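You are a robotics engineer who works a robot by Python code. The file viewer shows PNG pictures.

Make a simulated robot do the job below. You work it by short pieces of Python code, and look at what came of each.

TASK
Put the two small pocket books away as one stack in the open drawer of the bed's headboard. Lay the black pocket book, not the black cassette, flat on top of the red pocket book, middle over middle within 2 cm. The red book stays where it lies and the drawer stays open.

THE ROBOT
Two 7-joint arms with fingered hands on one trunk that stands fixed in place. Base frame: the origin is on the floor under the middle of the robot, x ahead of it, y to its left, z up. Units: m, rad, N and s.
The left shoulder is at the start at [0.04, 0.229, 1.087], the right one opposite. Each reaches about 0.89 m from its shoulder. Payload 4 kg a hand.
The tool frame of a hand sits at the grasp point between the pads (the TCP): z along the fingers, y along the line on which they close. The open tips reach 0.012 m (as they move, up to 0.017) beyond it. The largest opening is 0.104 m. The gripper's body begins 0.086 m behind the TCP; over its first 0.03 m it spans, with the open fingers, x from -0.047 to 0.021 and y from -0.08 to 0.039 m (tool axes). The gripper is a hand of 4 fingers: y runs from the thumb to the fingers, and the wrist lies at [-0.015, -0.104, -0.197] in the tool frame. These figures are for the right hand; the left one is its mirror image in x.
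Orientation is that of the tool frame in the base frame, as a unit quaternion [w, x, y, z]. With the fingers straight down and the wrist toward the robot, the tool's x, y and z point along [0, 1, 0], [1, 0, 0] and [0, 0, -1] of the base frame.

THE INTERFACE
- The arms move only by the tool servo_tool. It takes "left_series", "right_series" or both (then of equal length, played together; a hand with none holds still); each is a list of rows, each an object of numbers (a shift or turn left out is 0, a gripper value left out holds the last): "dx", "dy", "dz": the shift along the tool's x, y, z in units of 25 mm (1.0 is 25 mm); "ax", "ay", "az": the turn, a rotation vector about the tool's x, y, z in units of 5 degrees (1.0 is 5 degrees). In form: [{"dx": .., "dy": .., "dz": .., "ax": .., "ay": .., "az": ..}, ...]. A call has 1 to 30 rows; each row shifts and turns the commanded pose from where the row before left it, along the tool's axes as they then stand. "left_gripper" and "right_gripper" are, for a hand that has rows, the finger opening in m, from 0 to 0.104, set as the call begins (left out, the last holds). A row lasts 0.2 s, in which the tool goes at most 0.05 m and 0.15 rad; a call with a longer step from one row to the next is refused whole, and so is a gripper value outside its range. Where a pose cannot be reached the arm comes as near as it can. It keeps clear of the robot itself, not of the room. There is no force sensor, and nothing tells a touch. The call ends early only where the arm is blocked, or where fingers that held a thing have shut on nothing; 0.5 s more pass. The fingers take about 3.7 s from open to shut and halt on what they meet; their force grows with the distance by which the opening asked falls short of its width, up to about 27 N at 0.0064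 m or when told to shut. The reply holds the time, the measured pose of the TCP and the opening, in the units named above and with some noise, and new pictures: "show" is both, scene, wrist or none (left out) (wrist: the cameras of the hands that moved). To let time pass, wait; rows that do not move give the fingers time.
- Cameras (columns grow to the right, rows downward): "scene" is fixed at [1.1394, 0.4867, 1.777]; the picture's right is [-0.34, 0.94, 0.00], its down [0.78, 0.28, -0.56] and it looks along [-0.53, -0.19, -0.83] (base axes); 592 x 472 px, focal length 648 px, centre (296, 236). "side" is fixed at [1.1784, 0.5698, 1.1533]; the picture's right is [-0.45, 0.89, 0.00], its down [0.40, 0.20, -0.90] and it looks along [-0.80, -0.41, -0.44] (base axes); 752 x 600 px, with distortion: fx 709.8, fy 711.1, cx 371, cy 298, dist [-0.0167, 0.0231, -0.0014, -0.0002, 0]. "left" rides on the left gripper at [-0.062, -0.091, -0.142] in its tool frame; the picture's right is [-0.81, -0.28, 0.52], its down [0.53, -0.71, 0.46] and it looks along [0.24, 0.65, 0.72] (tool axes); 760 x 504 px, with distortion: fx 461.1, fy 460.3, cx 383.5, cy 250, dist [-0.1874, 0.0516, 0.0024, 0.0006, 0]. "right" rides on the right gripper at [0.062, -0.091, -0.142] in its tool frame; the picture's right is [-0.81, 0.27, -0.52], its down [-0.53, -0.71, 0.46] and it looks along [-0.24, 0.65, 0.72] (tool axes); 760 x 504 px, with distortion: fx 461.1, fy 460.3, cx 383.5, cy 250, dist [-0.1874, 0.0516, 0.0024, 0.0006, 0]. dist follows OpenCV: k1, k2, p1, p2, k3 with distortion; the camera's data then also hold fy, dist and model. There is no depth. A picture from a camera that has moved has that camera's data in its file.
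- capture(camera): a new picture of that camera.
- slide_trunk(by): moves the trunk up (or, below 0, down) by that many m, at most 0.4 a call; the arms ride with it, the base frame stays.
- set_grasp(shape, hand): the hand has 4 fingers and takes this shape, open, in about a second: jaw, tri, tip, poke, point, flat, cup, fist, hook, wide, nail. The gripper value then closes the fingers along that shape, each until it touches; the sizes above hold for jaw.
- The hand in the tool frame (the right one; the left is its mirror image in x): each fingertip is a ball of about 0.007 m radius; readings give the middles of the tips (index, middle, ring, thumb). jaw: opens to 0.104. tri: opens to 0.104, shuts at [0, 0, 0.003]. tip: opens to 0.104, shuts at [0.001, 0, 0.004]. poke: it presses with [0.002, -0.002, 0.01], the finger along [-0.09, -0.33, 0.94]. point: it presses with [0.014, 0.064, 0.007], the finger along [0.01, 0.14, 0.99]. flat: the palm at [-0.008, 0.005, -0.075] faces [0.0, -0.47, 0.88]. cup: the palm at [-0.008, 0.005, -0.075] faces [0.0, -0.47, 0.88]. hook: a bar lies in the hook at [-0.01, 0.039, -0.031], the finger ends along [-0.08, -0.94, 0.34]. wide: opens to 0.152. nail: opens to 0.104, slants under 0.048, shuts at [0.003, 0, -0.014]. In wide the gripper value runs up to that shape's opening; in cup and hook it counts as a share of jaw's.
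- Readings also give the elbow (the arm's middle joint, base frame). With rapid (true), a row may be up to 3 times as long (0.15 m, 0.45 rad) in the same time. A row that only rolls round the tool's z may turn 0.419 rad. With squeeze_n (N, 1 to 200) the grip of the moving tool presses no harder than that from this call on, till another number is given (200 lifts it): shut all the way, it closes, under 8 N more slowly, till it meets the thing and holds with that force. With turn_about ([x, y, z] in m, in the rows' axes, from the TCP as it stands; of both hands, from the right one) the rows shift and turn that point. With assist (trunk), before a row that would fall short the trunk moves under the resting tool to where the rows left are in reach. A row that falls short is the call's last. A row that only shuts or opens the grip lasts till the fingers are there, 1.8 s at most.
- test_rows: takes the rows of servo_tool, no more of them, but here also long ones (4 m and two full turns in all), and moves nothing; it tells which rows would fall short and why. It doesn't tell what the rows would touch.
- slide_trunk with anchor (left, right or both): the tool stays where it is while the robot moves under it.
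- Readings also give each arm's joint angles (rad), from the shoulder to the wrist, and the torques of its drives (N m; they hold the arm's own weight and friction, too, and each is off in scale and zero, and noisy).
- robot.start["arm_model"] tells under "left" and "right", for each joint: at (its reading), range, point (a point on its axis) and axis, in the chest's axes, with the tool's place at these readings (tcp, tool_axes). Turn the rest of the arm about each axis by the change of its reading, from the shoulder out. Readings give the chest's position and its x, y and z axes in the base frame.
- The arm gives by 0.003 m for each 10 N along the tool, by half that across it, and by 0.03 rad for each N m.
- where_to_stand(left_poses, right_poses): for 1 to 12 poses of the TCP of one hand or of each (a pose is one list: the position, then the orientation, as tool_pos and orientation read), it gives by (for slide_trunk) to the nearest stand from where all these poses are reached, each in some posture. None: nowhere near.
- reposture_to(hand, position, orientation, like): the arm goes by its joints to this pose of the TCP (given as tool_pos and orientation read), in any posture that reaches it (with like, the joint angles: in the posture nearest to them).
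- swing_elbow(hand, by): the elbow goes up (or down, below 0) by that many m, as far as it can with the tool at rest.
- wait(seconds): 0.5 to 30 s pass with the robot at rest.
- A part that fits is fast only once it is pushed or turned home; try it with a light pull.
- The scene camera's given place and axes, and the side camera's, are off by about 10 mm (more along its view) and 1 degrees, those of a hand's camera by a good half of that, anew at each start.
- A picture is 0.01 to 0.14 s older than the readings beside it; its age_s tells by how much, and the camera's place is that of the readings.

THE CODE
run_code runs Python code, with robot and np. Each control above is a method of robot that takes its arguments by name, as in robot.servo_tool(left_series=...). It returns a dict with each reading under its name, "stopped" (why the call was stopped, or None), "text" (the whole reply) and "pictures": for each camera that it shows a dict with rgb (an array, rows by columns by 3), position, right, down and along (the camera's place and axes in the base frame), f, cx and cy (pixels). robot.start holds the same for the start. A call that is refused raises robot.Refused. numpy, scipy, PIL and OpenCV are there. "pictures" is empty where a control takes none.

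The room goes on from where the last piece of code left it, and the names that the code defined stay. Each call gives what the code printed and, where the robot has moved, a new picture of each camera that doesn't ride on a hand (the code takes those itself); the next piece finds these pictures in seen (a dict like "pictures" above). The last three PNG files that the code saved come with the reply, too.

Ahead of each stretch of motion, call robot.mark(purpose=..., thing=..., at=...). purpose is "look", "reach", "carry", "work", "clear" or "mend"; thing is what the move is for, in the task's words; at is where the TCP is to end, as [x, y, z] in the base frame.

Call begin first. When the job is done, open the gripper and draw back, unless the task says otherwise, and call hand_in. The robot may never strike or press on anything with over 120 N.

Request:
begin()

```text
The code runs in /workdir/runs/start0.
time: 0.0
left_tool_pos: [0.3955, 0.4861, 1.0298]
left_orientation: [-0.001, 0.706, 0.709, 0.001]
left_grip_width: 0.1033
left_shape: jaw
left_fingertips: [[-0.0056, 0.0577, 0.0032], [0.0104, 0.0597, 0.0038], [0.0269, 0.0596, 0.0002], [0.0005, -0.0595, 0.0019]]
left_joint angles: [-0.058, 1.292, 0.787, 2.08, 1.408, -1.717, 0.309]
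left_joint torques: [7.33, 17.18, 6.2, 0.78, -0.18, 0.76, 0.0]
left_elbow: [0.0558, 0.5654, 1.0097]
right_tool_pos: [0.4518, -0.0253, 0.9581]
right_orientation: [0.0, 0.707, 0.707, 0.0]
right_grip_width: 0.1037
right_shape: jaw
right_fingertips: [[0.0061, 0.0582, 0.0031], [-0.0116, 0.059, 0.004], [-0.0286, 0.059, 0.0003], [0.0, -0.0593, 0.002]]
right_joint angles: [1.639, 0.452, -1.395, 2.196, -2.065, 1.789, -1.501]
right_joint torques: [15.69, -0.34, 8.15, -2.23, -0.66, 0.08, 0.01]
right_elbow: [0.3622, -0.3529, 1.1141]
trunk travel left (down, up): [-0.292, 0.215]
chest position: [0.0153, -0.0001, 1.0861]
chest axes: [[0.9999, 0.0004, -0.0134], [-0.0004, 1.0, 0.0], [0.0134, 0.0, 0.9999]]
at 0 s; pictures: scene, side
```

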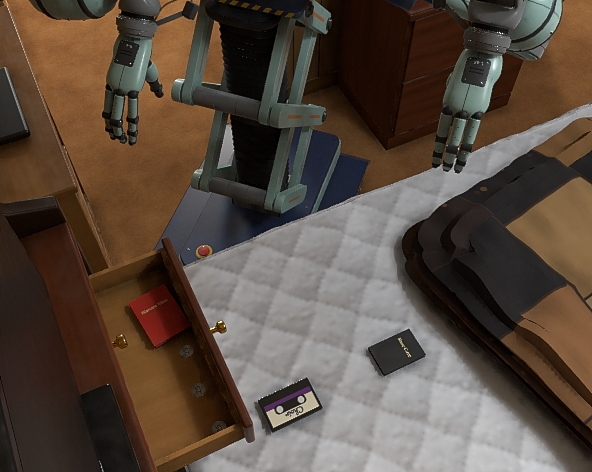

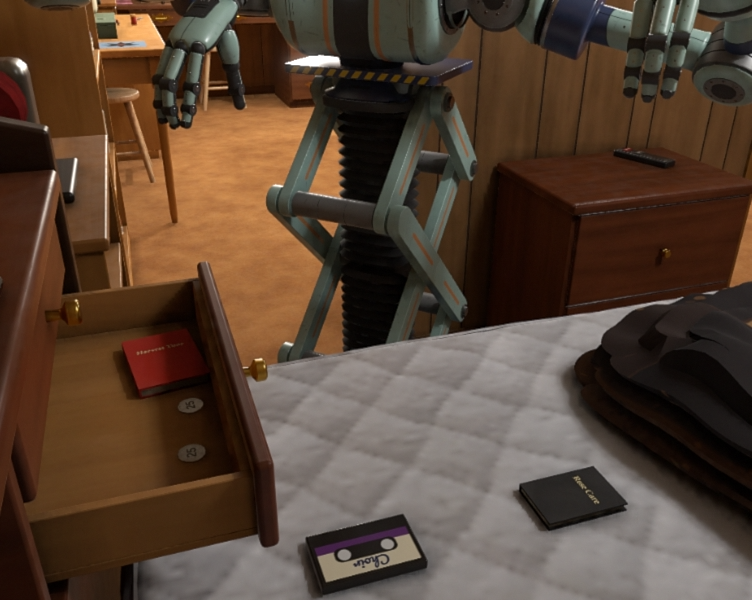

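```python
from PIL import Image
import cv2, json
S=robot.start
print(S.keys())
P=S['pictures']
for k,v in P.items():
    print(k,{a:(b if a!='rgb' else b.shape) for a,b in v.items()})
def crop(img,box,sc,name):
    x0,y0,x1,y1=box
    im=Image.fromarray(img[y0:y1,x0:x1]).resize(((x1-x0)*sc,(y1-y0)*sc),Image.BICUBIC); im.save(name)
crop(P['scene']['rgb'],(60,220,460,472),3,'a.png')
crop(P['side']['rgb'],(0,240,330,600),3,'b.png')
crop(P['side']['rgb'],(490,440,650,550),6,'c.png')
print(S['arm_model'])
```

```text
dict_keys(['stopped', 'text', 'time', 'left_tool_pos', 'left_orientation', 'left_grip_width', 'left_shape', 'left_fingertips', 'left_joint angles', 'left_joint torques', 'left_elbow', 'right_tool_pos', 'right_orientation', 'right_grip_width', 'right_shape', 'right_fingertips', 'right_joint angles', 'right_joint torques', 'right_elbow', 'trunk travel left (down, up)', 'chest position', 'chest axes', 'pictures', 'arm_model'])
scene {'position': array([1.1394, 0.4867, 1.777 ]), 'right': array([-0.3384,  0.941 ,  0.    ]), 'down': array([ 0.7801,  0.2806, -0.5592]), 'along': array([-0.5262, -0.1893, -0.829 ]), 'f': 648.4, 'cx': 296.0, 'cy': 236.0, 'age_s': 0.113, 'rgb': (472, 592, 3)}
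right {'position': array([0.3606, 0.0374, 1.1002]), 'right': array([ 0.2765, -0.8102,  0.5169]), 'down': array([-0.7127, -0.5337, -0.4552]), 'along': array([ 0.6446, -0.2426, -0.7251]), 'f': 461.1, 'cx': 383.5, 'cy': 250.0, 'fy': 460.3, 'dist': array([-0.1874,  0.0516,  0.0024,  0.0006,  0.    ]), 'model': 'radial', 'age_s': 0.086, 'rgb': (504, 760, 3)}
left {'position': array([0.3052, 0.4225, 1.1713]), 'right': array([-0.2729, -0.8115, -0.5168]), 'down': array([-0.7172,  0.5296, -0.4528]), 'along': array([ 0.6412,  0.2471, -0.7266]), 'f': 461.1, 'cx': 383.5, 'cy': 250.0, 'fy': 460.3, 'dist': array([-0.1874,  0.0516,  0.0024,  0.0006,  0.    ]), 'model': 'radial', 'age_s': 0.113, 'rgb': (504, 760, 3)}
side {'position': array([1.1784, 0.5698, 1.1533]), 'right': array([-0.4526,  0.8917,  0.    ]), 'down': array([ 0.3966,  0.2013, -0.8957]), 'along': array([-0.7987, -0.4054, -0.4447]), 'f': 709.8, 'cx': 371.0, 'cy': 298.0, 'fy': 711.1, 'dist': array([-0.0167,  0.0231, -0.0014, -0.0002,  0.    ]), 'model': 'radial', 'age_s': 0.094, 'rgb': (600, 752, 3)}
{'left': {'at': [-0.05829, 1.29189, 0.78767, 2.08078, 1.40831, -1.7181, 0.30892], 'range': [[-1.15192, 2.96706], [-0.40143, 2.56563], [-2.56563, 2.56563], [0.03491, 2.51327], [-2.86234, 2.86234], [-2.00713, 2.00713], [-3.00197, 3.00197]], 'point': [[0.0254, 0.1579, 0.0007], [0.0254, 0.2289, 0.0007], [0.0242, 0.3282, -0.0277], [0.0436, 0.566, -0.0743], [0.1195, 0.5642, -0.0012], [0.2585, 0.5001, 0.1491], [0.2927, 0.5003, 0.106]], 'axis': [[0.0, -1.0, 0.0], [0.999, 0.0, -0.0448], [0.0123, -0.9613, 0.2751], [0.6775, -0.1943, -0.7094], [-0.6478, 0.299, -0.7006], [-0.234, -0.9534, -0.1905], [-0.622, -0.0038, 0.783]], 'slides': [False, False, False, False, False, False, False], 'tcp': [0.368, 0.4858, -0.0455], 'tool_axes': [[-0.0042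, 1.0, 0.0015], [0.9997, 0.0042, 0.0256], [0.0256, 0.0016, -0.9997]]}, 'right': {'at': [1.63834, 0.45274, -1.39469, 2.19632, -2.06472, 1.78826, -1.50151], 'range': [[-1.15192, 2.96706], [-0.40143, 2.56563], [-2.56563, 2.56563], [0.03491, 2.51327], [-2.86234, 2.86234], [-2.00713, 2.00713], [-3.00197, 3.00197]], 'point': [[0.0254, -0.158, 0.0007], [0.0254, -0.2289, 0.0007], [0.1181, -0.2742, 0.0082], [0.3469, -0.3527, 0.0321], [0.3574, -0.2494, 0.0505], [0.317, -0.0405, 0.0778], [0.3513, -0.0404, 0.0348]], 'axis': [[0.0, -1.0, 0.0], [0.0808, 0.0, -0.9967], [0.8963, -0.4374, 0.0727], [-0.1559, -0.1575, 0.9751], [-0.1883, 0.9738, 0.1272], [-0.7798, -0.0695, -0.6222], [0.6236, 0.0012, -0.7817]], 'slides': [False, False, False, False, False, False, False], 'tcp': [0.4268, -0.0253, -0.1165], 'tool_axes': [[-0.001, 1.0, 0.0007], [0.9996, 0.0009, 0.0276], [0.0276, 0.0008, -0.9996]]}}
at 0 s; pictures: a.png, b.png, c.png
```

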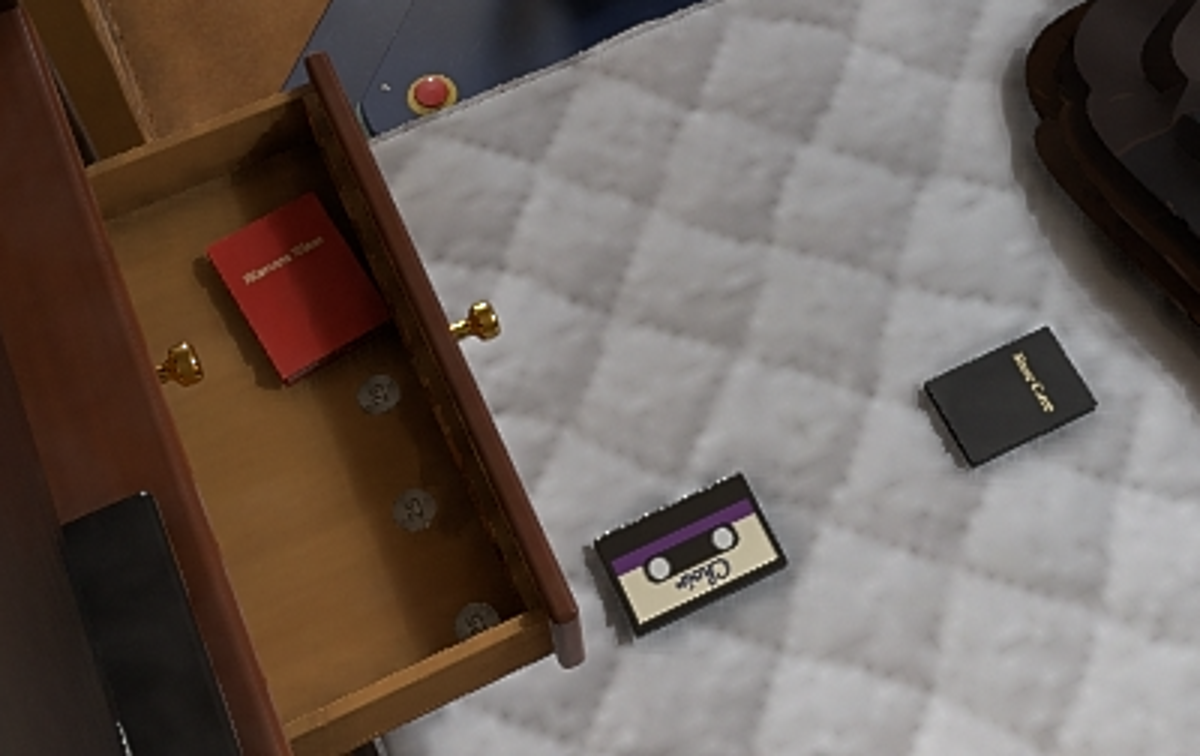

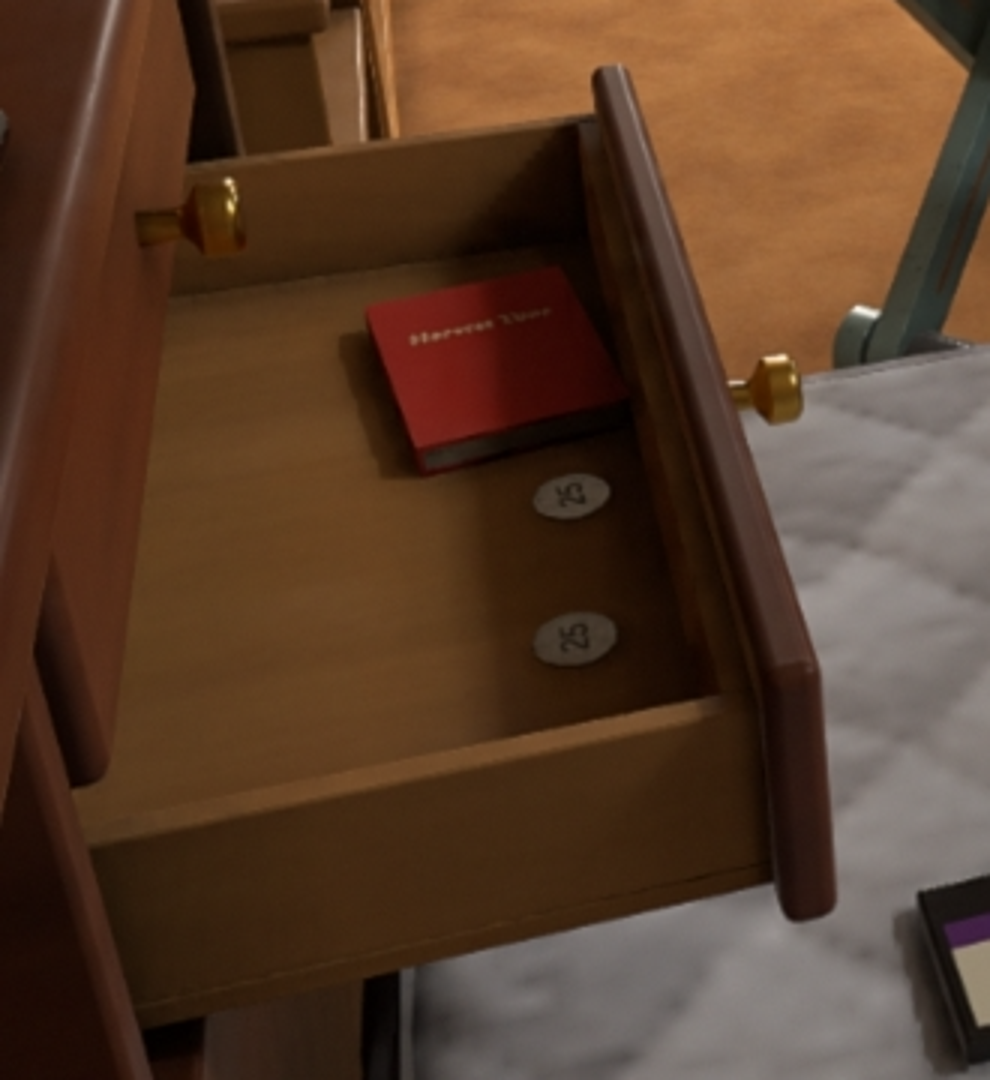

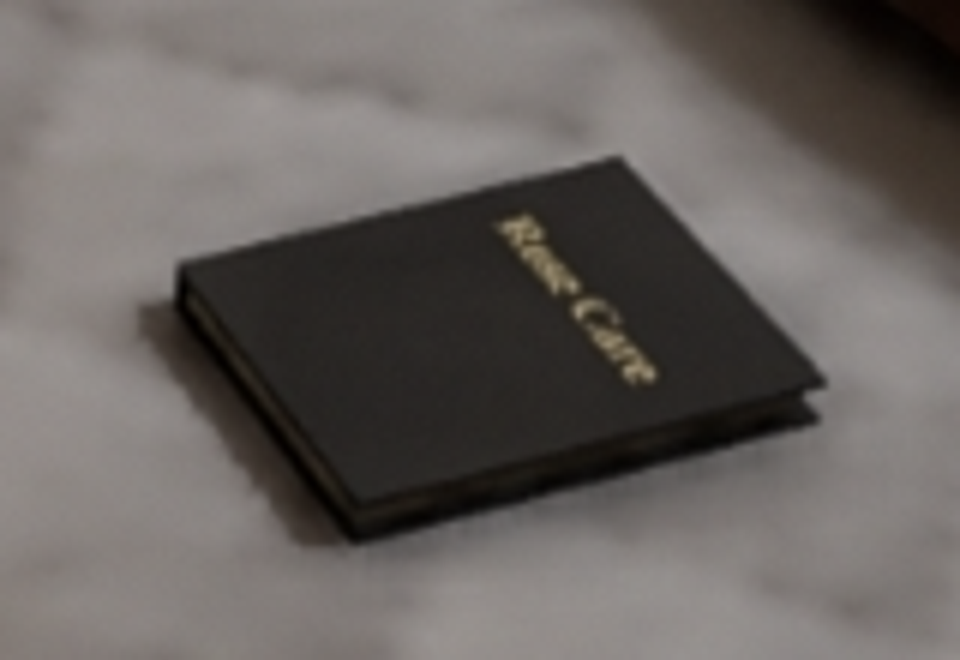

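```python
def ray(c,u,v):
    fx=c['f']; fy=c.get('fy',fx)
    if 'dist' in c:
        K=np.array([[fx,0,c['cx']],[0,fy,c['cy']],[0,0,1.]])
        x,y=cv2.undistortPointsIter(np.array([[[u,v]]],float),K,np.array(c['dist'],float),None,None,(3,100,1e-9))[0,0]
    else:
        x,y=(u-c['cx'])/fx,(v-c['cy'])/fy
    d=x*np.array(c['right'])+y*np.array(c['down'])+np.array(c['along'])
    return np.array(c['position']),d/np.linalg.norm(d)
def proj(c,p):
    p=np.atleast_2d(p)-c['position']
    q=np.stack([p@c['right'],p@c['down'],p@c['along']],1)
    fx=c['f']; fy=c.get('fy',fx)
    K=np.array([[fx,0,c['cx']],[0,fy,c['cy']],[0,0,1.]])
    return cv2.projectPoints(q,np.zeros(3),np.zeros(3),K,np.array(c.get('dist',np.zeros(5)),float))[0][:,0]
def tri(*rays):
    A=np.zeros((3,3));b=np.zeros(3)
    for o,d in rays:
        M=np.eye(3)-np.outer(d,d);A+=M;b+=M@o
    p=np.linalg.solve(A,b)
    return p,[np.linalg.norm(np.cross(p-o,d)) for o,d in rays]
def onz(c,u,v,z):
    o,d=ray(c,u,v); return o+d*(z-o[2])/d[2]
np.set_printoptions(precision=4,suppress=True)
sc,sd=P['scene'],P['side']
A=lambda x,y:(60+x/3-0.5,220+y/3-0.5)
B=lambda x,y:(x/3-0.5,240+y/3-0.5)
C=lambda x,y:(490+x/6-0.5,440+y/6-0.5)
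pairs={'k1':(A(922,383),C(178,263)),'k2':(A(1047,325),C(620,155)),'k3':(A(1098,403),C(828,383)),'k4':(A(973,463),C(358,505)),
'r1':(A(206,250),B(367,308)),'r2':(A(313,192),B(559,266)),'r3':(A(390,316),B(628,397)),'r4':(A(284,378),B(418,449)),
'coin1':(A(378,394),B(571,496)),'coin2':(A(414,510),B(575,639)),
'knob':(A(484,320),B(778,388)),'knob2':(A(184,364),B(215,215)),
'front_far':(A(316,54),B(610,67)),'front_near':(A(566,618),B(793,665)),
'side_near':(A(543,612),B(718,700)),'side_far':(A(308,87),B(592,117)),
'cas1':(A(594,541),(305,537)),'cas2':(A(741,474),(403,514)),'cas3':(A(788,560),(427,558)),'cas4':(A(637,630),(321,586)),
}
for k,(a,b) in pairs.items():
    print(k,*tri(ray(sc,*a),ray(sd,*b)))
Image.fromarray(P['right']['rgb']).save('r.png');Image.fromarray(P['left']['rgb']).save('l.png')
```

```text
k1 [0.6265 0.4472 0.6768] [np.float64(0.0064282838649468545), np.float64(0.0064282838649468935)]
k2 [0.5627 0.508  0.675 ] [np.float64(0.004803199970298088), np.float64(0.004803199970298052)]
k3 [0.6031 0.5496 0.6744] [np.float64(0.00417286258170196), np.float64(0.004172862581702091)]
k4 [0.6664 0.4889 0.6764] [np.float64(0.004892845067206023), np.float64(0.00489284506720609)]
r1 [0.7301 0.0398 0.7821] [np.float64(0.009762540352014015), np.float64(0.009762540352014034)]
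r2 [0.6761 0.0811 0.7832] [np.float64(0.008822809496027952), np.float64(0.008822809496027924)]
r3 [0.7337 0.1577 0.7823] [np.float64(0.008911404556411043), np.float64(0.008911404556411082)]
r4 [0.7871 0.1176 0.7813] [np.float64(0.009034680333602904), np.float64(0.009034680333602742)]
coin1 [0.7758 0.1683 0.7731] [np.float64(0.008656581980316692), np.float64(0.00865658198031673)]
coin2 [0.8305 0.2153 0.7739] [np.float64(0.00861633272170628), np.float64(0.008616332721706508)]
knob [0.7251 0.2126 0.797 ] [np.float64(0.008112750246906029), np.float64(0.008112750246906063)]
knob2 [0.8313 0.104  0.8806] [np.float64(0.009044501165439823), np.float64(0.009044501165439757)]
front_far [0.6158 0.0626 0.8342] [np.float64(0.008586268780493624), np.float64(0.008586268780493575)]
front_near [0.8762 0.3261 0.8401] [np.float64(0.008072267958497628), np.float64(0.008072267958497515)]
side_near [0.8751 0.3078 0.8229] [np.float64(0.003908566823256507), np.float64(0.003908566823256364)]
side_far [0.6295 0.0621 0.819 ] [np.float64(0.009377191051957978), np.float64(0.009377191051958124)]
cas1 [0.7839 0.2945 0.6748] [np.float64(0.007326540728625691), np.float64(0.007326540728625653)]
cas2 [0.7179 0.3621 0.6765] [np.float64(0.006789294100761506), np.float64(0.006789294100761397)]
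cas3 [0.76   0.4049 0.6803] [np.float64(0.0060965077652549), np.float64(0.006096507765254858)]
cas4 [0.825  0.3364 0.6757] [np.float64(0.006542208590836121), np.float64(0.006542208590836294)]
at 0 s; pictures: r.png, l.png
```

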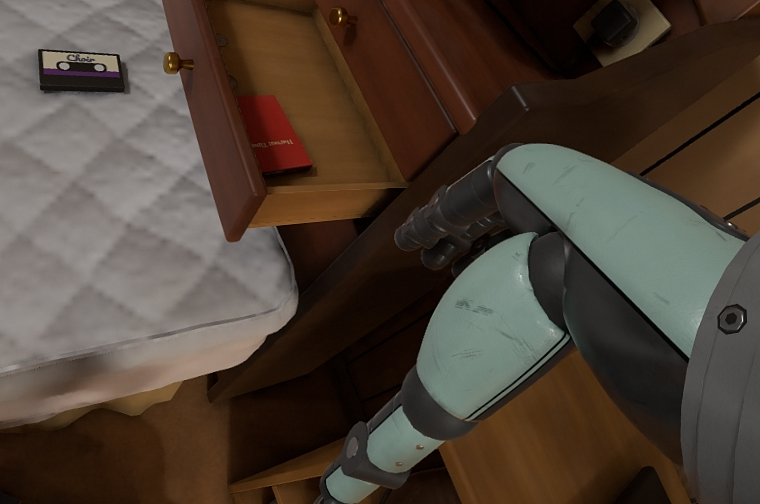

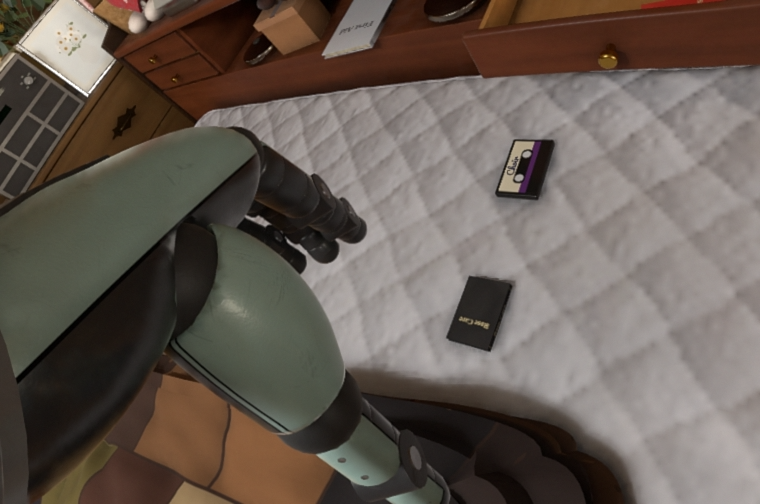

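```python
def avg(cam,n=6):
    ims=[];
    for i in range(n):
        r=robot.capture(camera=cam); c=r['pictures'][cam]; ims.append(c['rgb'].astype(float))
    c=dict(c); c['rgb']=np.mean(ims,0).astype(np.uint8); return c
P0={k:avg(k) for k in ['scene','side','left','right']}
def crop(img,box,sc,name,gam=1.0):
    x0,y0,x1,y1=box
    a=img[y0:y1,x0:x1]
    a=(255*(a/255.)**gam).astype(np.uint8)
    im=Image.fromarray(a).resize(((x1-x0)*sc,(y1-y0)*sc),Image.BICUBIC); im.save(name)
crop(P0['left']['rgb'],(420,0,760,370),3,'a.png',0.8)
crop(P0['right']['rgb'],(20,0,480,260),3,'b.png',0.7)
crop(P0['scene']['rgb'],(0,0,592,472),2,'c.png',0.7)
for k in P0: print(k,P0[k]['position'],P0[k]['along'])
```

```text
scene [1.1394 0.4867 1.777 ] [-0.5262 -0.1893 -0.829 ]
side [1.1784 0.5698 1.1533] [-0.7987 -0.4054 -0.4447]
left [0.3052 0.4225 1.1713] [ 0.6412  0.2471 -0.7266]
right [0.3606 0.0374 1.1002] [ 0.6446 -0.2426 -0.7251]
at 0 s; pictures: a.png, b.png, c.png
```

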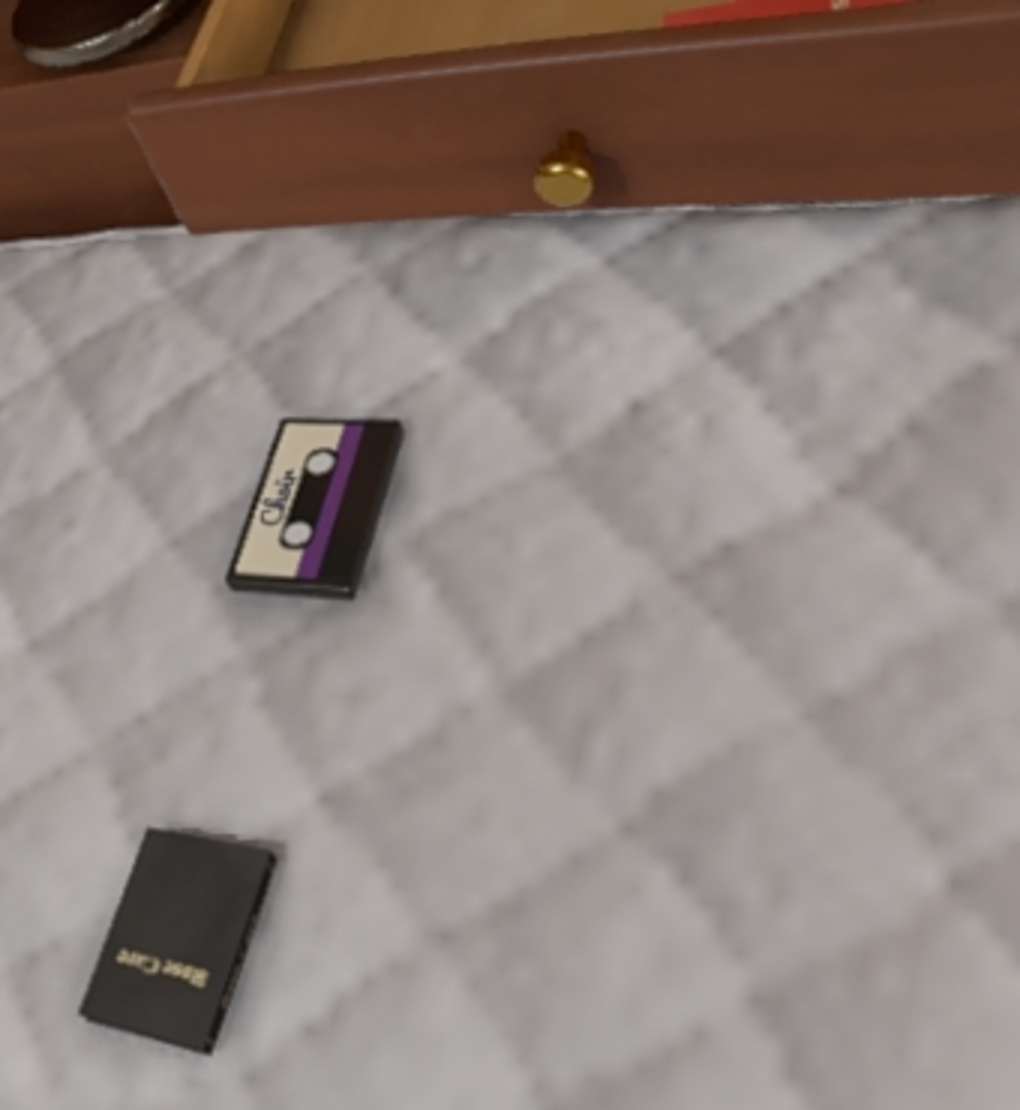

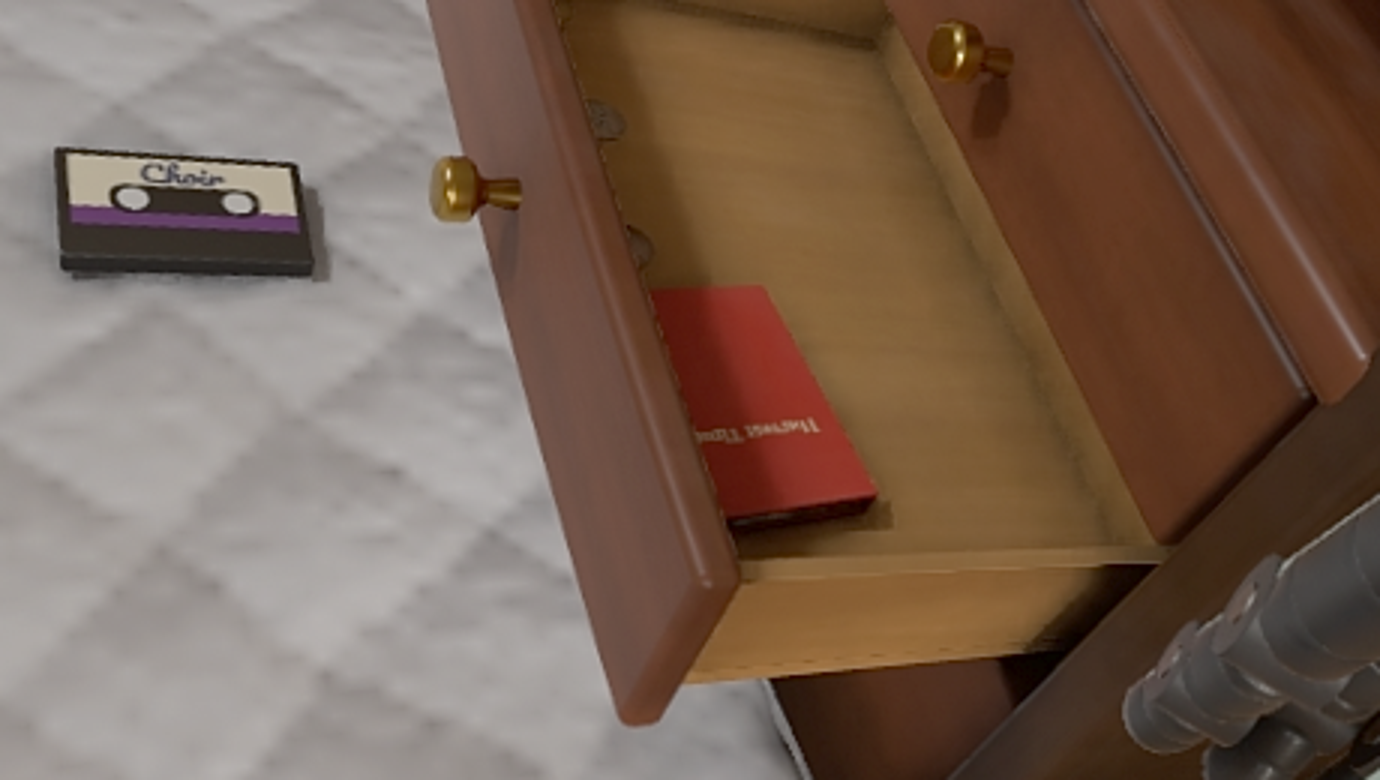

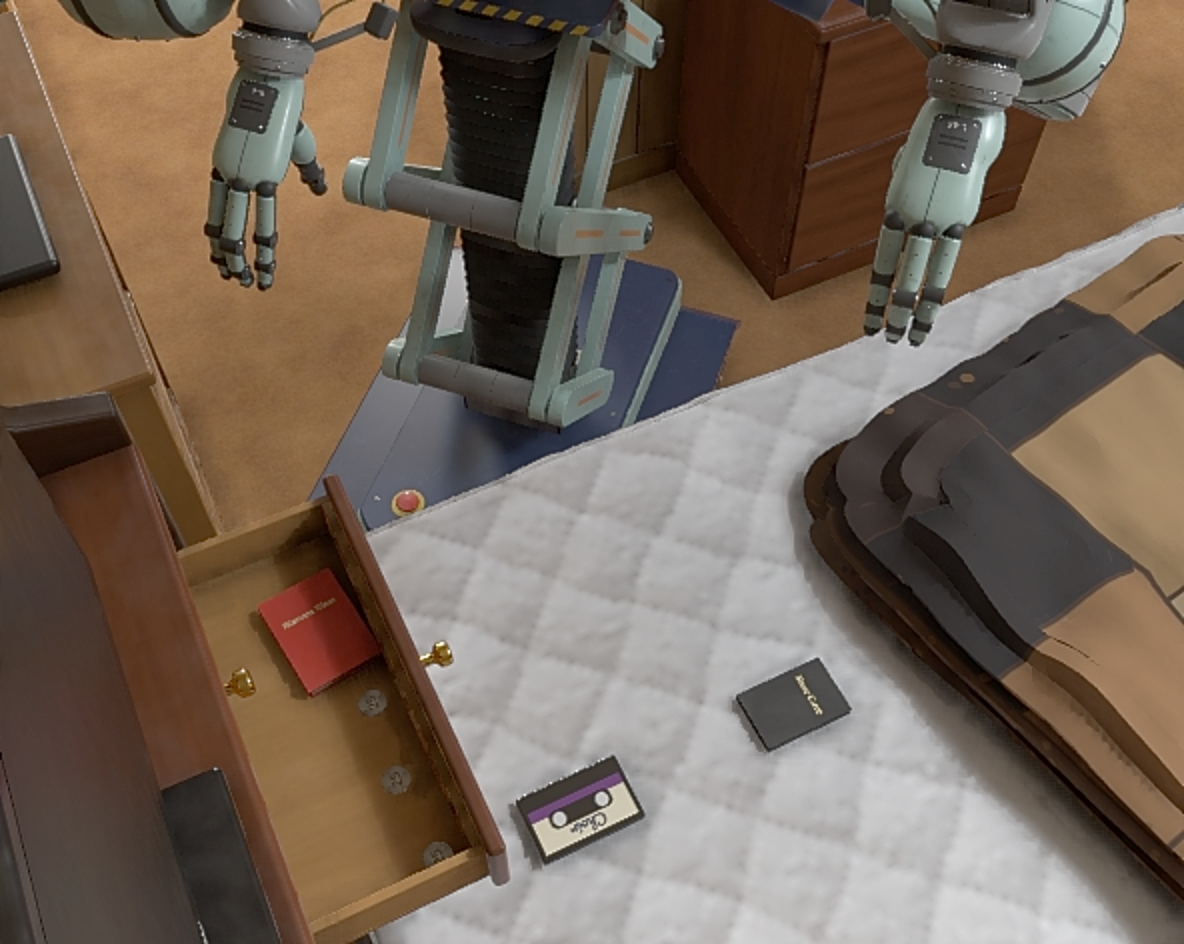

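```python
from scipy.spatial.transform import Rotation as Rot
def Rq(q): return Rot.from_quat([q[1],q[2],q[3],q[0]]).as_matrix()
def qR(R):
    q=Rot.from_matrix(R).as_quat(); return [float(q[3]),float(q[0]),float(q[1]),float(q[2])]
def tips(r,h): return np.array(r[h+'_tool_pos'])+np.array(r[h+'_fingertips'])@Rq(r[h+'_orientation']).T
def tile(items,name,sc=8,half=(50,40),gam=0.7):
    out=[]
    for c,ctr,pts in items:
        x0=int(round(ctr[0]-half[0]));y0=int(round(ctr[1]-half[1]))
        im=Image.fromarray((255*(c['rgb']/255.)**gam).astype(np.uint8)).crop((x0,y0,x0+2*half[0],y0+2*half[1])).resize((2*half[0]*sc,2*half[1]*sc),Image.BICUBIC)
        a=np.array(im)
        for p in pts: cv2.circle(a,(int((p[0]-x0+.5)*sc),int((p[1]-y0+.5)*sc)),3,(0,255,0),-1)
        out.append(a); print('origin',x0,y0)
    while len(out)%2: out.append(np.zeros_like(out[0]))
    Image.fromarray(np.vstack([np.hstack(out[i:i+2]) for i in range(0,len(out),2)])).save(name)
it=[]
for cam in ['scene','side']:
    for h in ['right','left']:
        pp=proj(P0[cam],tips(S,h)); print(cam,h,pp)
        it.append((P0[cam],(pp.max(0)+pp.min(0))/2,pp))
tile(it,'a.png',sc=6)
it=[]
for h in ['right','left']:
    pp=proj(P0[h],tips(S,h)); print(h,pp)
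    it.append((P0[h],pp[:3].mean(0),pp))
tile(it,'b.png',sc=6)
```

```text
scene right [[142.1108 134.6282]
 [132.7504 132.7248]
 [123.4467 128.7517]
 [169.1188  87.9375]]
scene left [[445.2776 158.7135]
 [455.352  162.6026]
 [466.7028 163.7799]
 [464.6783 106.8349]]
side right [[187.5301 127.8356]
 [175.8191 127.2038]
 [164.6983 122.7536]
 [241.2637 108.5873]]
side left [[633.4159  94.857 ]
 [650.7591  97.2809]
 [670.1711  94.769 ]
 [656.0557  75.6852]]
origin 96 71
origin 406 95
origin 153 78
origin 602 46
right [[409.4099 228.2799]
 [438.1039 248.167 ]
 [469.8848 263.4175]
 [337.1707 488.2273]]
left [[355.8471 229.0351]
 [328.9447 244.9273]
 [297.9943 259.8784]
 [427.0999 490.1332]]
origin 389 207
origin 278 205
at 0 s; pictures: a.png, b.png
```

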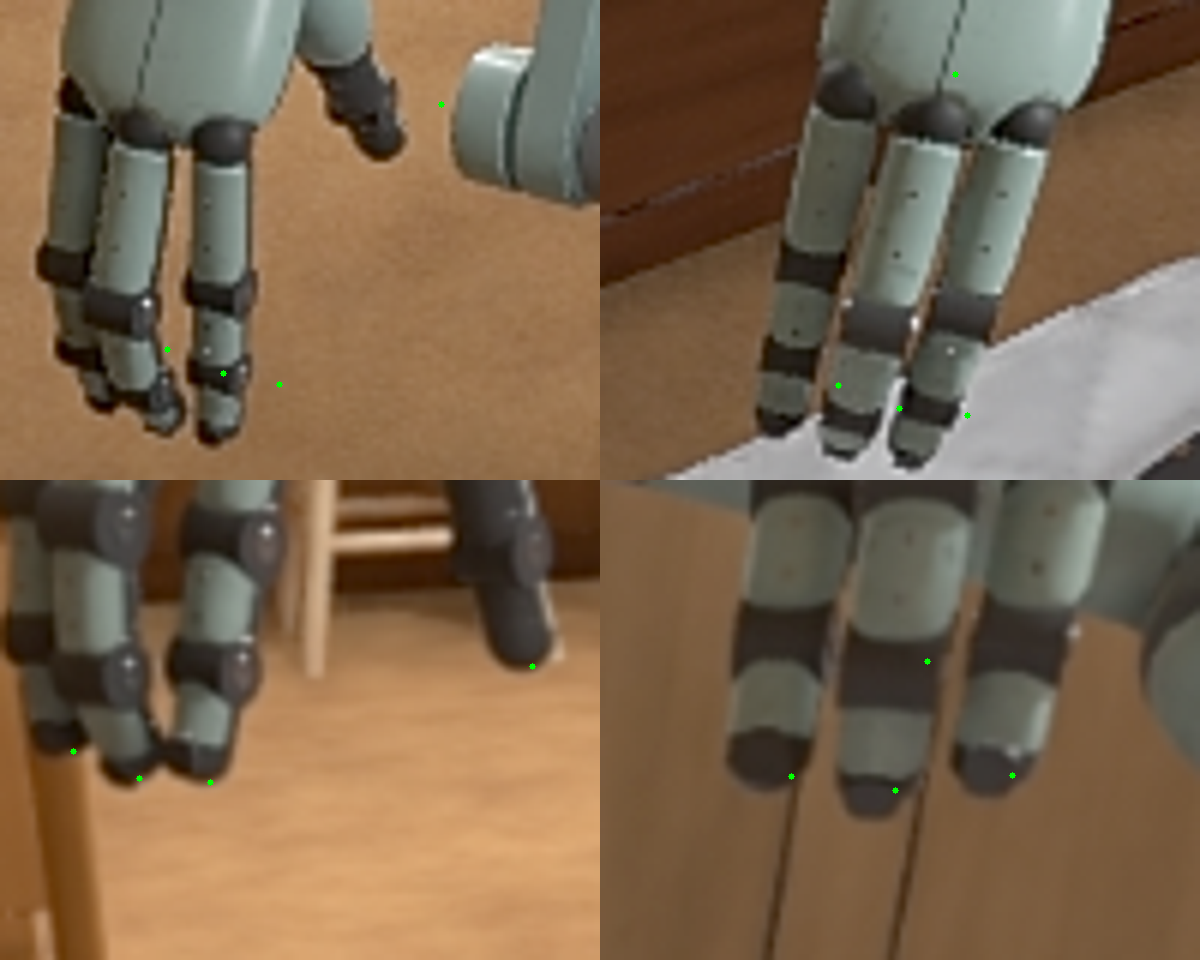

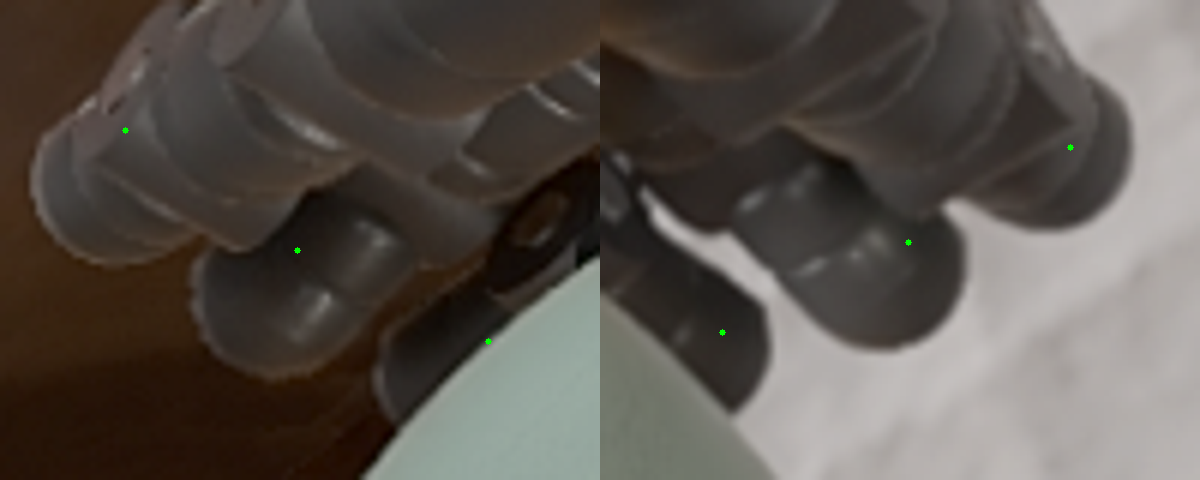

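```python
tile([(P0['scene'],(397,352),[]),(P0['left'],(480,313),[]),(P0['scene'],(290,404),[]),(P0['left'],(526,168),[])],'a.png',sc=7,half=(45,42))
tile([(P0['side'],(573,497),[]),(P0['side'],(366,554),[]),(P0['side'],(165,362),[]),(P0['right'],(82,70),[])],'b.png',sc=5,half=(66,48))
tile([(P0['scene'],(160,316),[]),(P0['right'],(274,134),[])],'c.png',sc=7,half=(45,45))
```

```text
origin 352 310
origin 435 271
origin 245 362
origin 481 126
origin 507 449
origin 300 506
origin 99 314
origin 16 22
origin 115 271
origin 229 89
at 0 s; pictures: a.png, b.png, c.png
```

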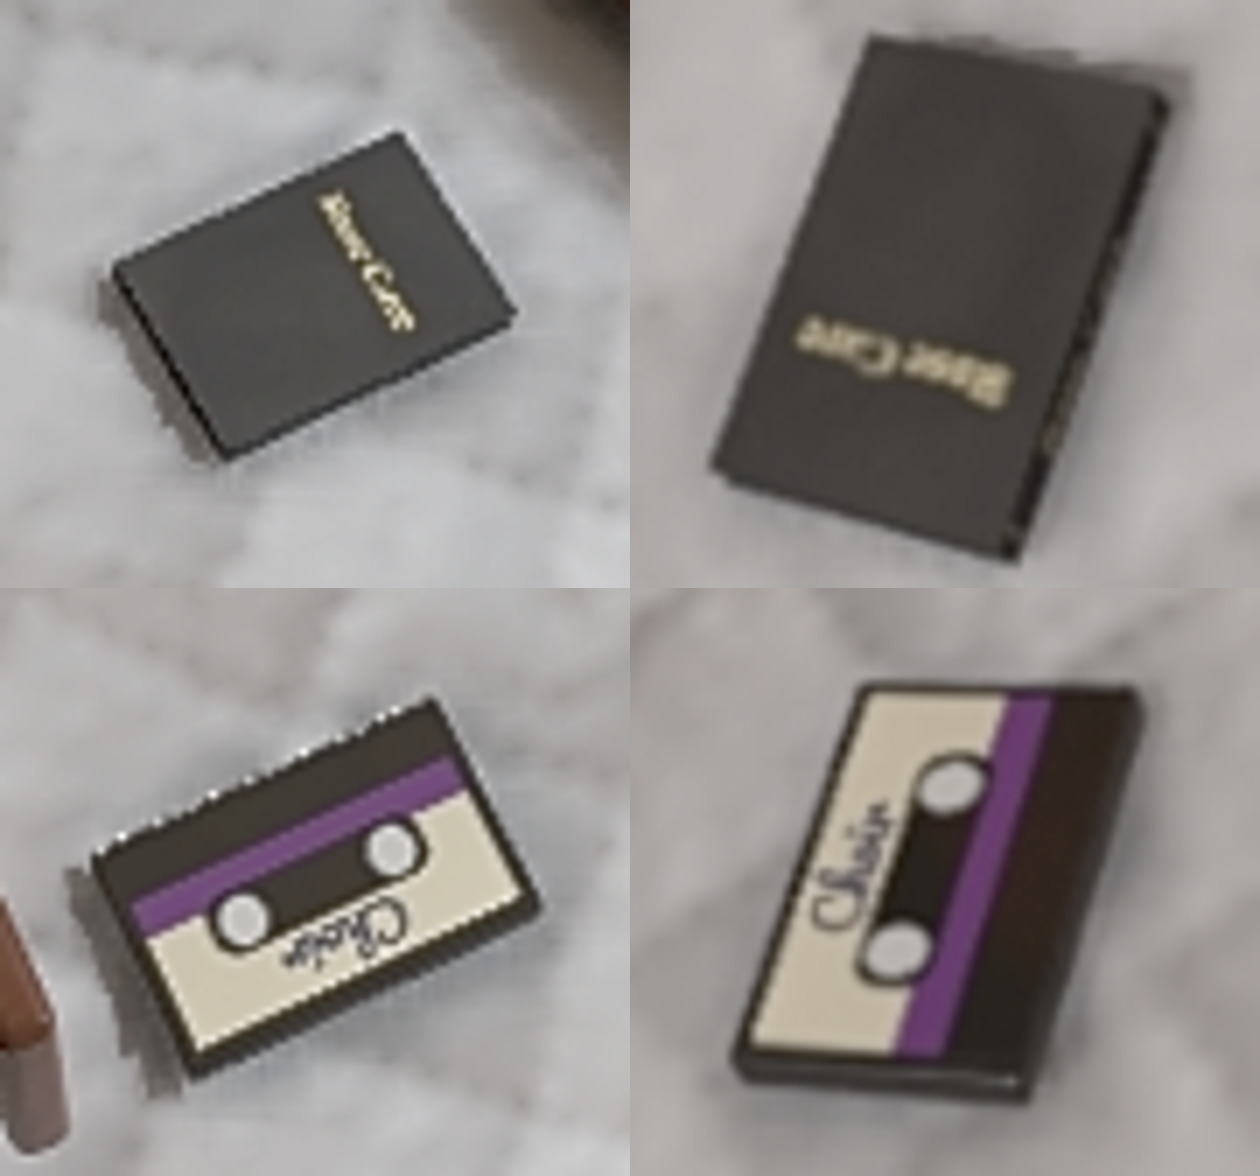

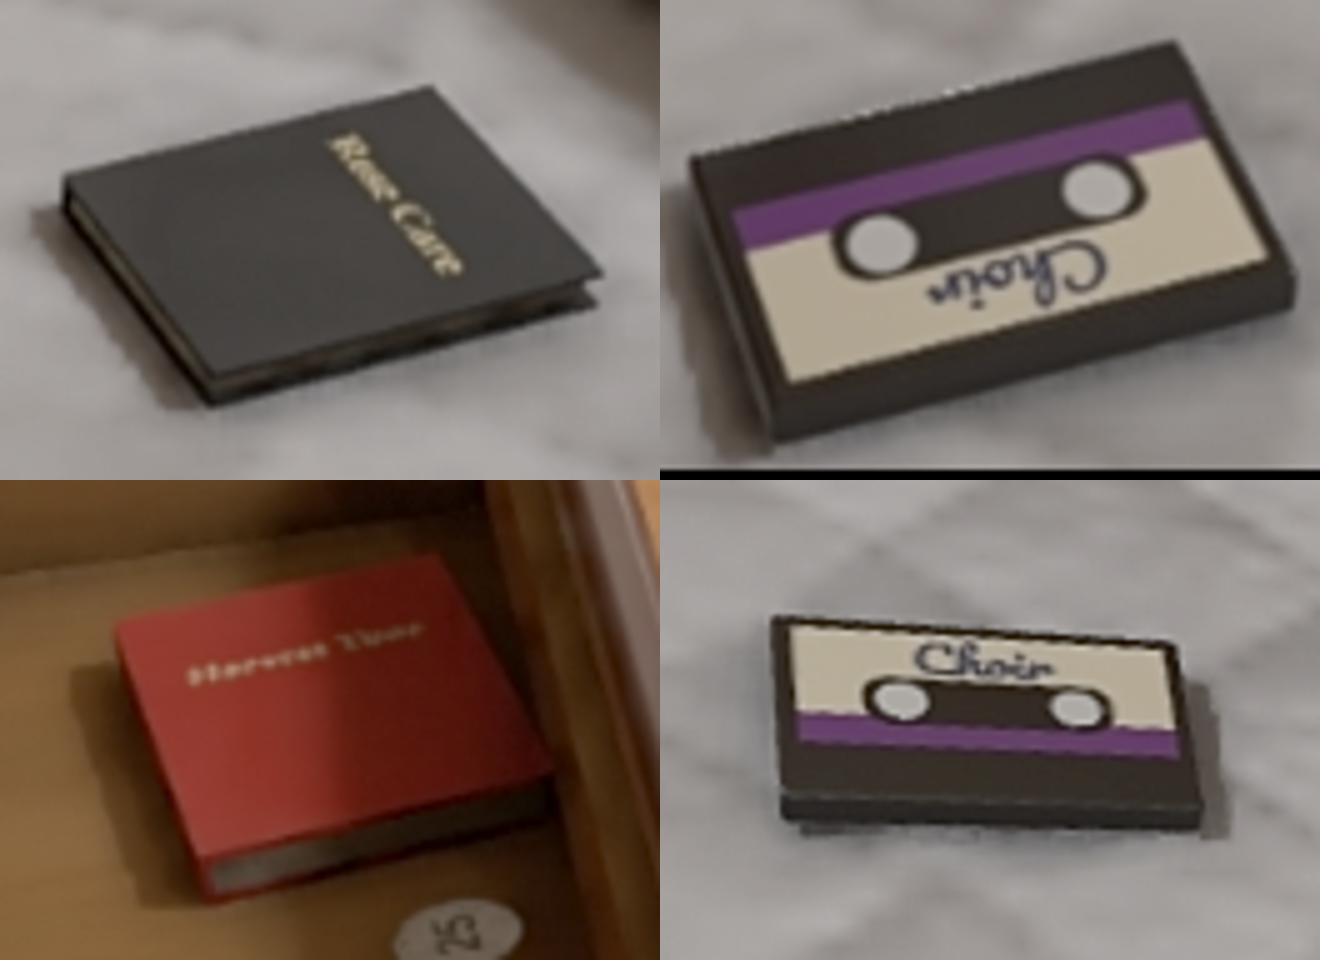

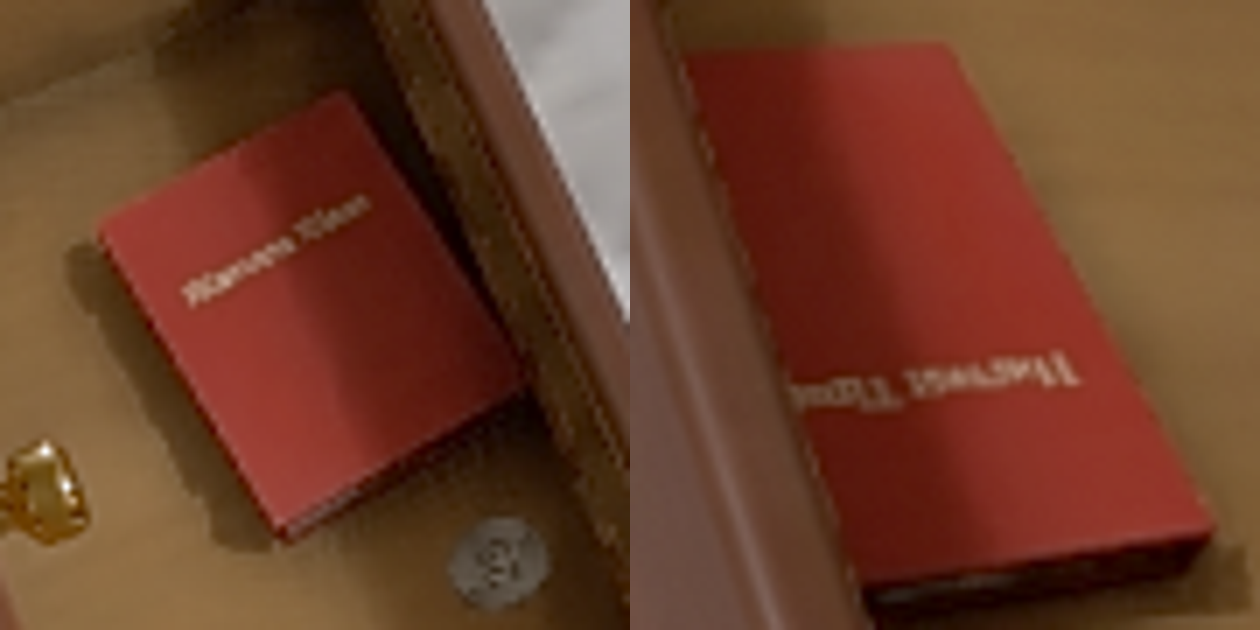

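```python
from scipy.optimize import least_squares
def T(x0,y0,s,ox=0,oy=0): return lambda x,y:(x0+(x-ox)/s-.5,y0+(y-oy)/s-.5)
sk=T(352,310,7); lk=T(435,271,7,630); scs=T(245,362,7,0,588); lcs=T(481,126,7,630,588)
dk=T(507,449,5); dcs=T(300,506,5,660); dr=T(99,314,5,0,480); rcs=T(16,22,5,660,480)
sr=T(115,271,7); rr=T(229,89,7,630)
La=T(420,0,3); Ra=T(20,0,3)
obs={
'k1':{'scene':sk(113,267),'left':lk(1153,88),'side':dk(64,176)},
'k2':{'scene':sk(400,130),'left':lk(1001,543),'side':dk(433,85)},
'k3':{'scene':sk(519,311),'left':lk(709,466),'side':dk(607,274)},
'k4':{'scene':sk(232,452),'left':lk(868,33),'side':dk(212,376)},
'h1':{'scene':scs(243,919),'left':lcs(951,785),'side':dcs(882,243),'right':rcs(1077,708)},
'h2':{'scene':scs(391,850),'left':lcs(897,950),'side':dcs(1097,190),'right':rcs(902,701)},
'l1':{'scene':scs(198,1054),'left':lcs(868,695),'side':dcs(790,384),'right':rcs(1165,648)},
'l2':{'scene':scs(524,895),'left':lcs(747,1046),'side':dcs(1268,258),'right':rcs(790,627)},
'l3':{'scene':scs(131,908),'left':lcs(1053,697),'side':dcs(733,211),'right':rcs(1180,759)},
'l4':{'scene':scs(452,757),'left':lcs(941,1056),'side':dcs(1187,99),'right':rcs(798,740)},
'r1':{'scene':sr(96,224),'side':dr(115,622),'right':rr(1214,529)},
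'r2':{'scene':sr(345,89),'side':dr(437,552)},
'r3':{'scene':sr(530,381),'side':dr(555,770)},
'r4':{'scene':sr(279,527),'side':dr(200,858),'right':rr(947,42)},
'knob':{'scene':A(484,320),'side':B(778,388),'right':Ra(455,189),'left':La(565,177)},
'knob2':{'scene':A(184,364),'side':B(217,215),'right':Ra(955,52)},
'coin1':{'scene':A(378,394),'side':B(571,496)},
'coin2':{'scene':A(414,510),'side':B(575,639),'right':Ra(601,120)},
}
t1=T(96,71,6);t2=T(406,95,6,600);t3=T(153,78,6,0,480);t4=T(602,46,6,600,480);t5=T(389,207,6);t6=T(278,205,6,600)
tr,tl=tips(S,'right'),tips(S,'left')
known=[('scene',tr[0],t1(219,420),1.2),('scene',tr[1],t1(165,410),1.2),('scene',tr[2],t1(107,388),1.2),('scene',tr[3],t1(382,138),1.2),
('scene',tl[0],t2(781,412),1.5),('scene',tl[1],t2(843,437),1.5),('scene',tl[2],t2(912,443),1.5),
('side',tr[0],t3(198,753),1.2),('side',tr[1],t3(130,757),1.2),('side',tr[2],t3(62,728),1.2),('side',tr[3],t3(521,638),1.2),
('side',tl[0],t4(768,754),1.2),('side',tl[1],t4(873,782),1.2),('side',tl[2],t4(988,760),1.2),
('right',tr[0],t5(112,185),3),('right',tr[1],t5(275,298),3),('left',tl[0],t6(1052,150),3),('left',tl[1],t6(883,268),3)]
cams=['scene','side','left','right']
def corr(c,x):
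    M=np.stack([c['right'],c['down'],c['along']],1)
    M2=M@Rot.from_rotvec(x[3:]).as_matrix()
    d=dict(c); d['position']=c['position']+M@x[:3]; d['right'],d['down'],d['along']=M2.T
    return d
views={k:(k,P0[k]) for k in cams}
def BA(views,obs,known):
    names=list(obs)
    p0=[tri(*[ray(views[v][1],*uv) for v,uv in obs[n].items()])[0] for n in names]
    def res(x):
        X={k:x[6*i:6*i+6] for i,k in enumerate(cams)}
        V={v:corr(c,X[k]) for v,(k,c) in views.items()}
        out=[]
        for k in cams:
            s=1 if k in('scene','side') else .55
            out+=list(X[k]/(s*np.array([.007,.007,.012,.012,.012,.012])))
        for i,n in enumerate(names):
            p=x[24+3*i:27+3*i]
            for v,uv in obs[n].items(): out+=list((proj(V[v],p)[0]-uv)/(1.0 if n[:2] in('kn','co') else .5))
        for v,p,uv,s in known: out+=list((proj(V[v],p)[0]-uv)/s)
        return np.array(out)
    r=least_squares(res,np.r_[np.zeros(24),np.ravel(p0)],x_scale=.01)
    cov=np.linalg.inv(r.jac.T@r.jac); sdv=np.sqrt(np.diag(cov))
    X={k:r.x[6*i:6*i+6] for i,k in enumerate(cams)}
    pts={n:r.x[24+3*i:27+3*i] for i,n in enumerate(names)}
    print('rms',np.sqrt(np.mean(r.fun**2)),'max',abs(r.fun).max())
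    for k in X: print(k,X[k])
    for i,n in enumerate(names): print(n,pts[n],sdv[24+3*i:27+3*i])
    return X,pts
X,pts=BA(views,obs,known)
V={k:corr(P0[k],X[k]) for k in cams}
for p in 'kr':
    q=np.array([pts[p+str(i)] for i in (1,2,3,4)]);print(p,q.mean(0))
    for i in range(4):
        d=q[(i+1)%4]-q[i];print(np.linalg.norm(d),np.degrees(np.arctan2(d[1],d[0])))
```

```text
rms 0.43107756365071354 max 1.8450915058931545
scene [ 0.0011 -0.0017  0.0031  0.0071  0.0126  0.0064]
side [-0.0023  0.004  -0.0041 -0.0016  0.0065 -0.0034]
left [ 0.0008 -0.0014 -0.0023 -0.0019  0.0053  0.0008]
right [ 0.0006 -0.0016 -0.0096  0.0122  0.0021  0.0027]
k1 [0.5997 0.4533 0.6494] [0.0017 0.0008 0.0014]
k2 [0.5362 0.5162 0.6504] [0.0018 0.0008 0.0014]
k3 [0.5782 0.5592 0.6495] [0.0018 0.0009 0.0015]
k4 [0.6418 0.4955 0.6492] [0.0017 0.0008 0.0014]
h1 [0.7671 0.3361 0.6504] [0.0015 0.001  0.0015]
h2 [0.7374 0.3657 0.6503] [0.0016 0.001  0.0015]
l1 [0.8027 0.337  0.6499] [0.0016 0.0011 0.0016]
l2 [0.7378 0.4011 0.65  ] [0.0016 0.0009 0.0015]
l3 [0.7727 0.3075 0.6498] [0.0015 0.001  0.0015]
l4 [0.7087 0.3716 0.6506] [0.0016 0.0009 0.0014]
r1 [0.7126 0.0356 0.7673] [0.0011 0.001  0.0012]
r2 [0.6572 0.0776 0.7681] [0.0016 0.0015 0.0017]
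r3 [0.7166 0.1566 0.7674] [0.0016 0.0014 0.0017]
r4 [0.7724 0.115  0.7668] [0.0011 0.0011 0.0013]
knob [0.7073 0.2109 0.7811] [0.0013 0.0011 0.0013]
knob2 [0.8174 0.1011 0.8684] [0.0013 0.0014 0.0016]
coin1 [0.7594 0.1655 0.7566] [0.0025 0.0023 0.0029]
coin2 [0.8149 0.2121 0.7561] [0.0015 0.0013 0.0017]
k [0.589  0.506  0.6496]
0.08931546700894709 135.29218281976537
0.06008013020915187 45.69322858208753
0.09006296202004511 -45.02054441660988
0.05958213331710593 -135.0258562550282
r [0.7147 0.0962 0.7674]
0.06946432466963769 142.82891626153835
0.09887467159518967 53.091049152862254
0.06956144821359028 -36.70865883916811
0.09943407201608945 -126.96680452124339
at 0 s; pictures: none, as the robot has not moved
```

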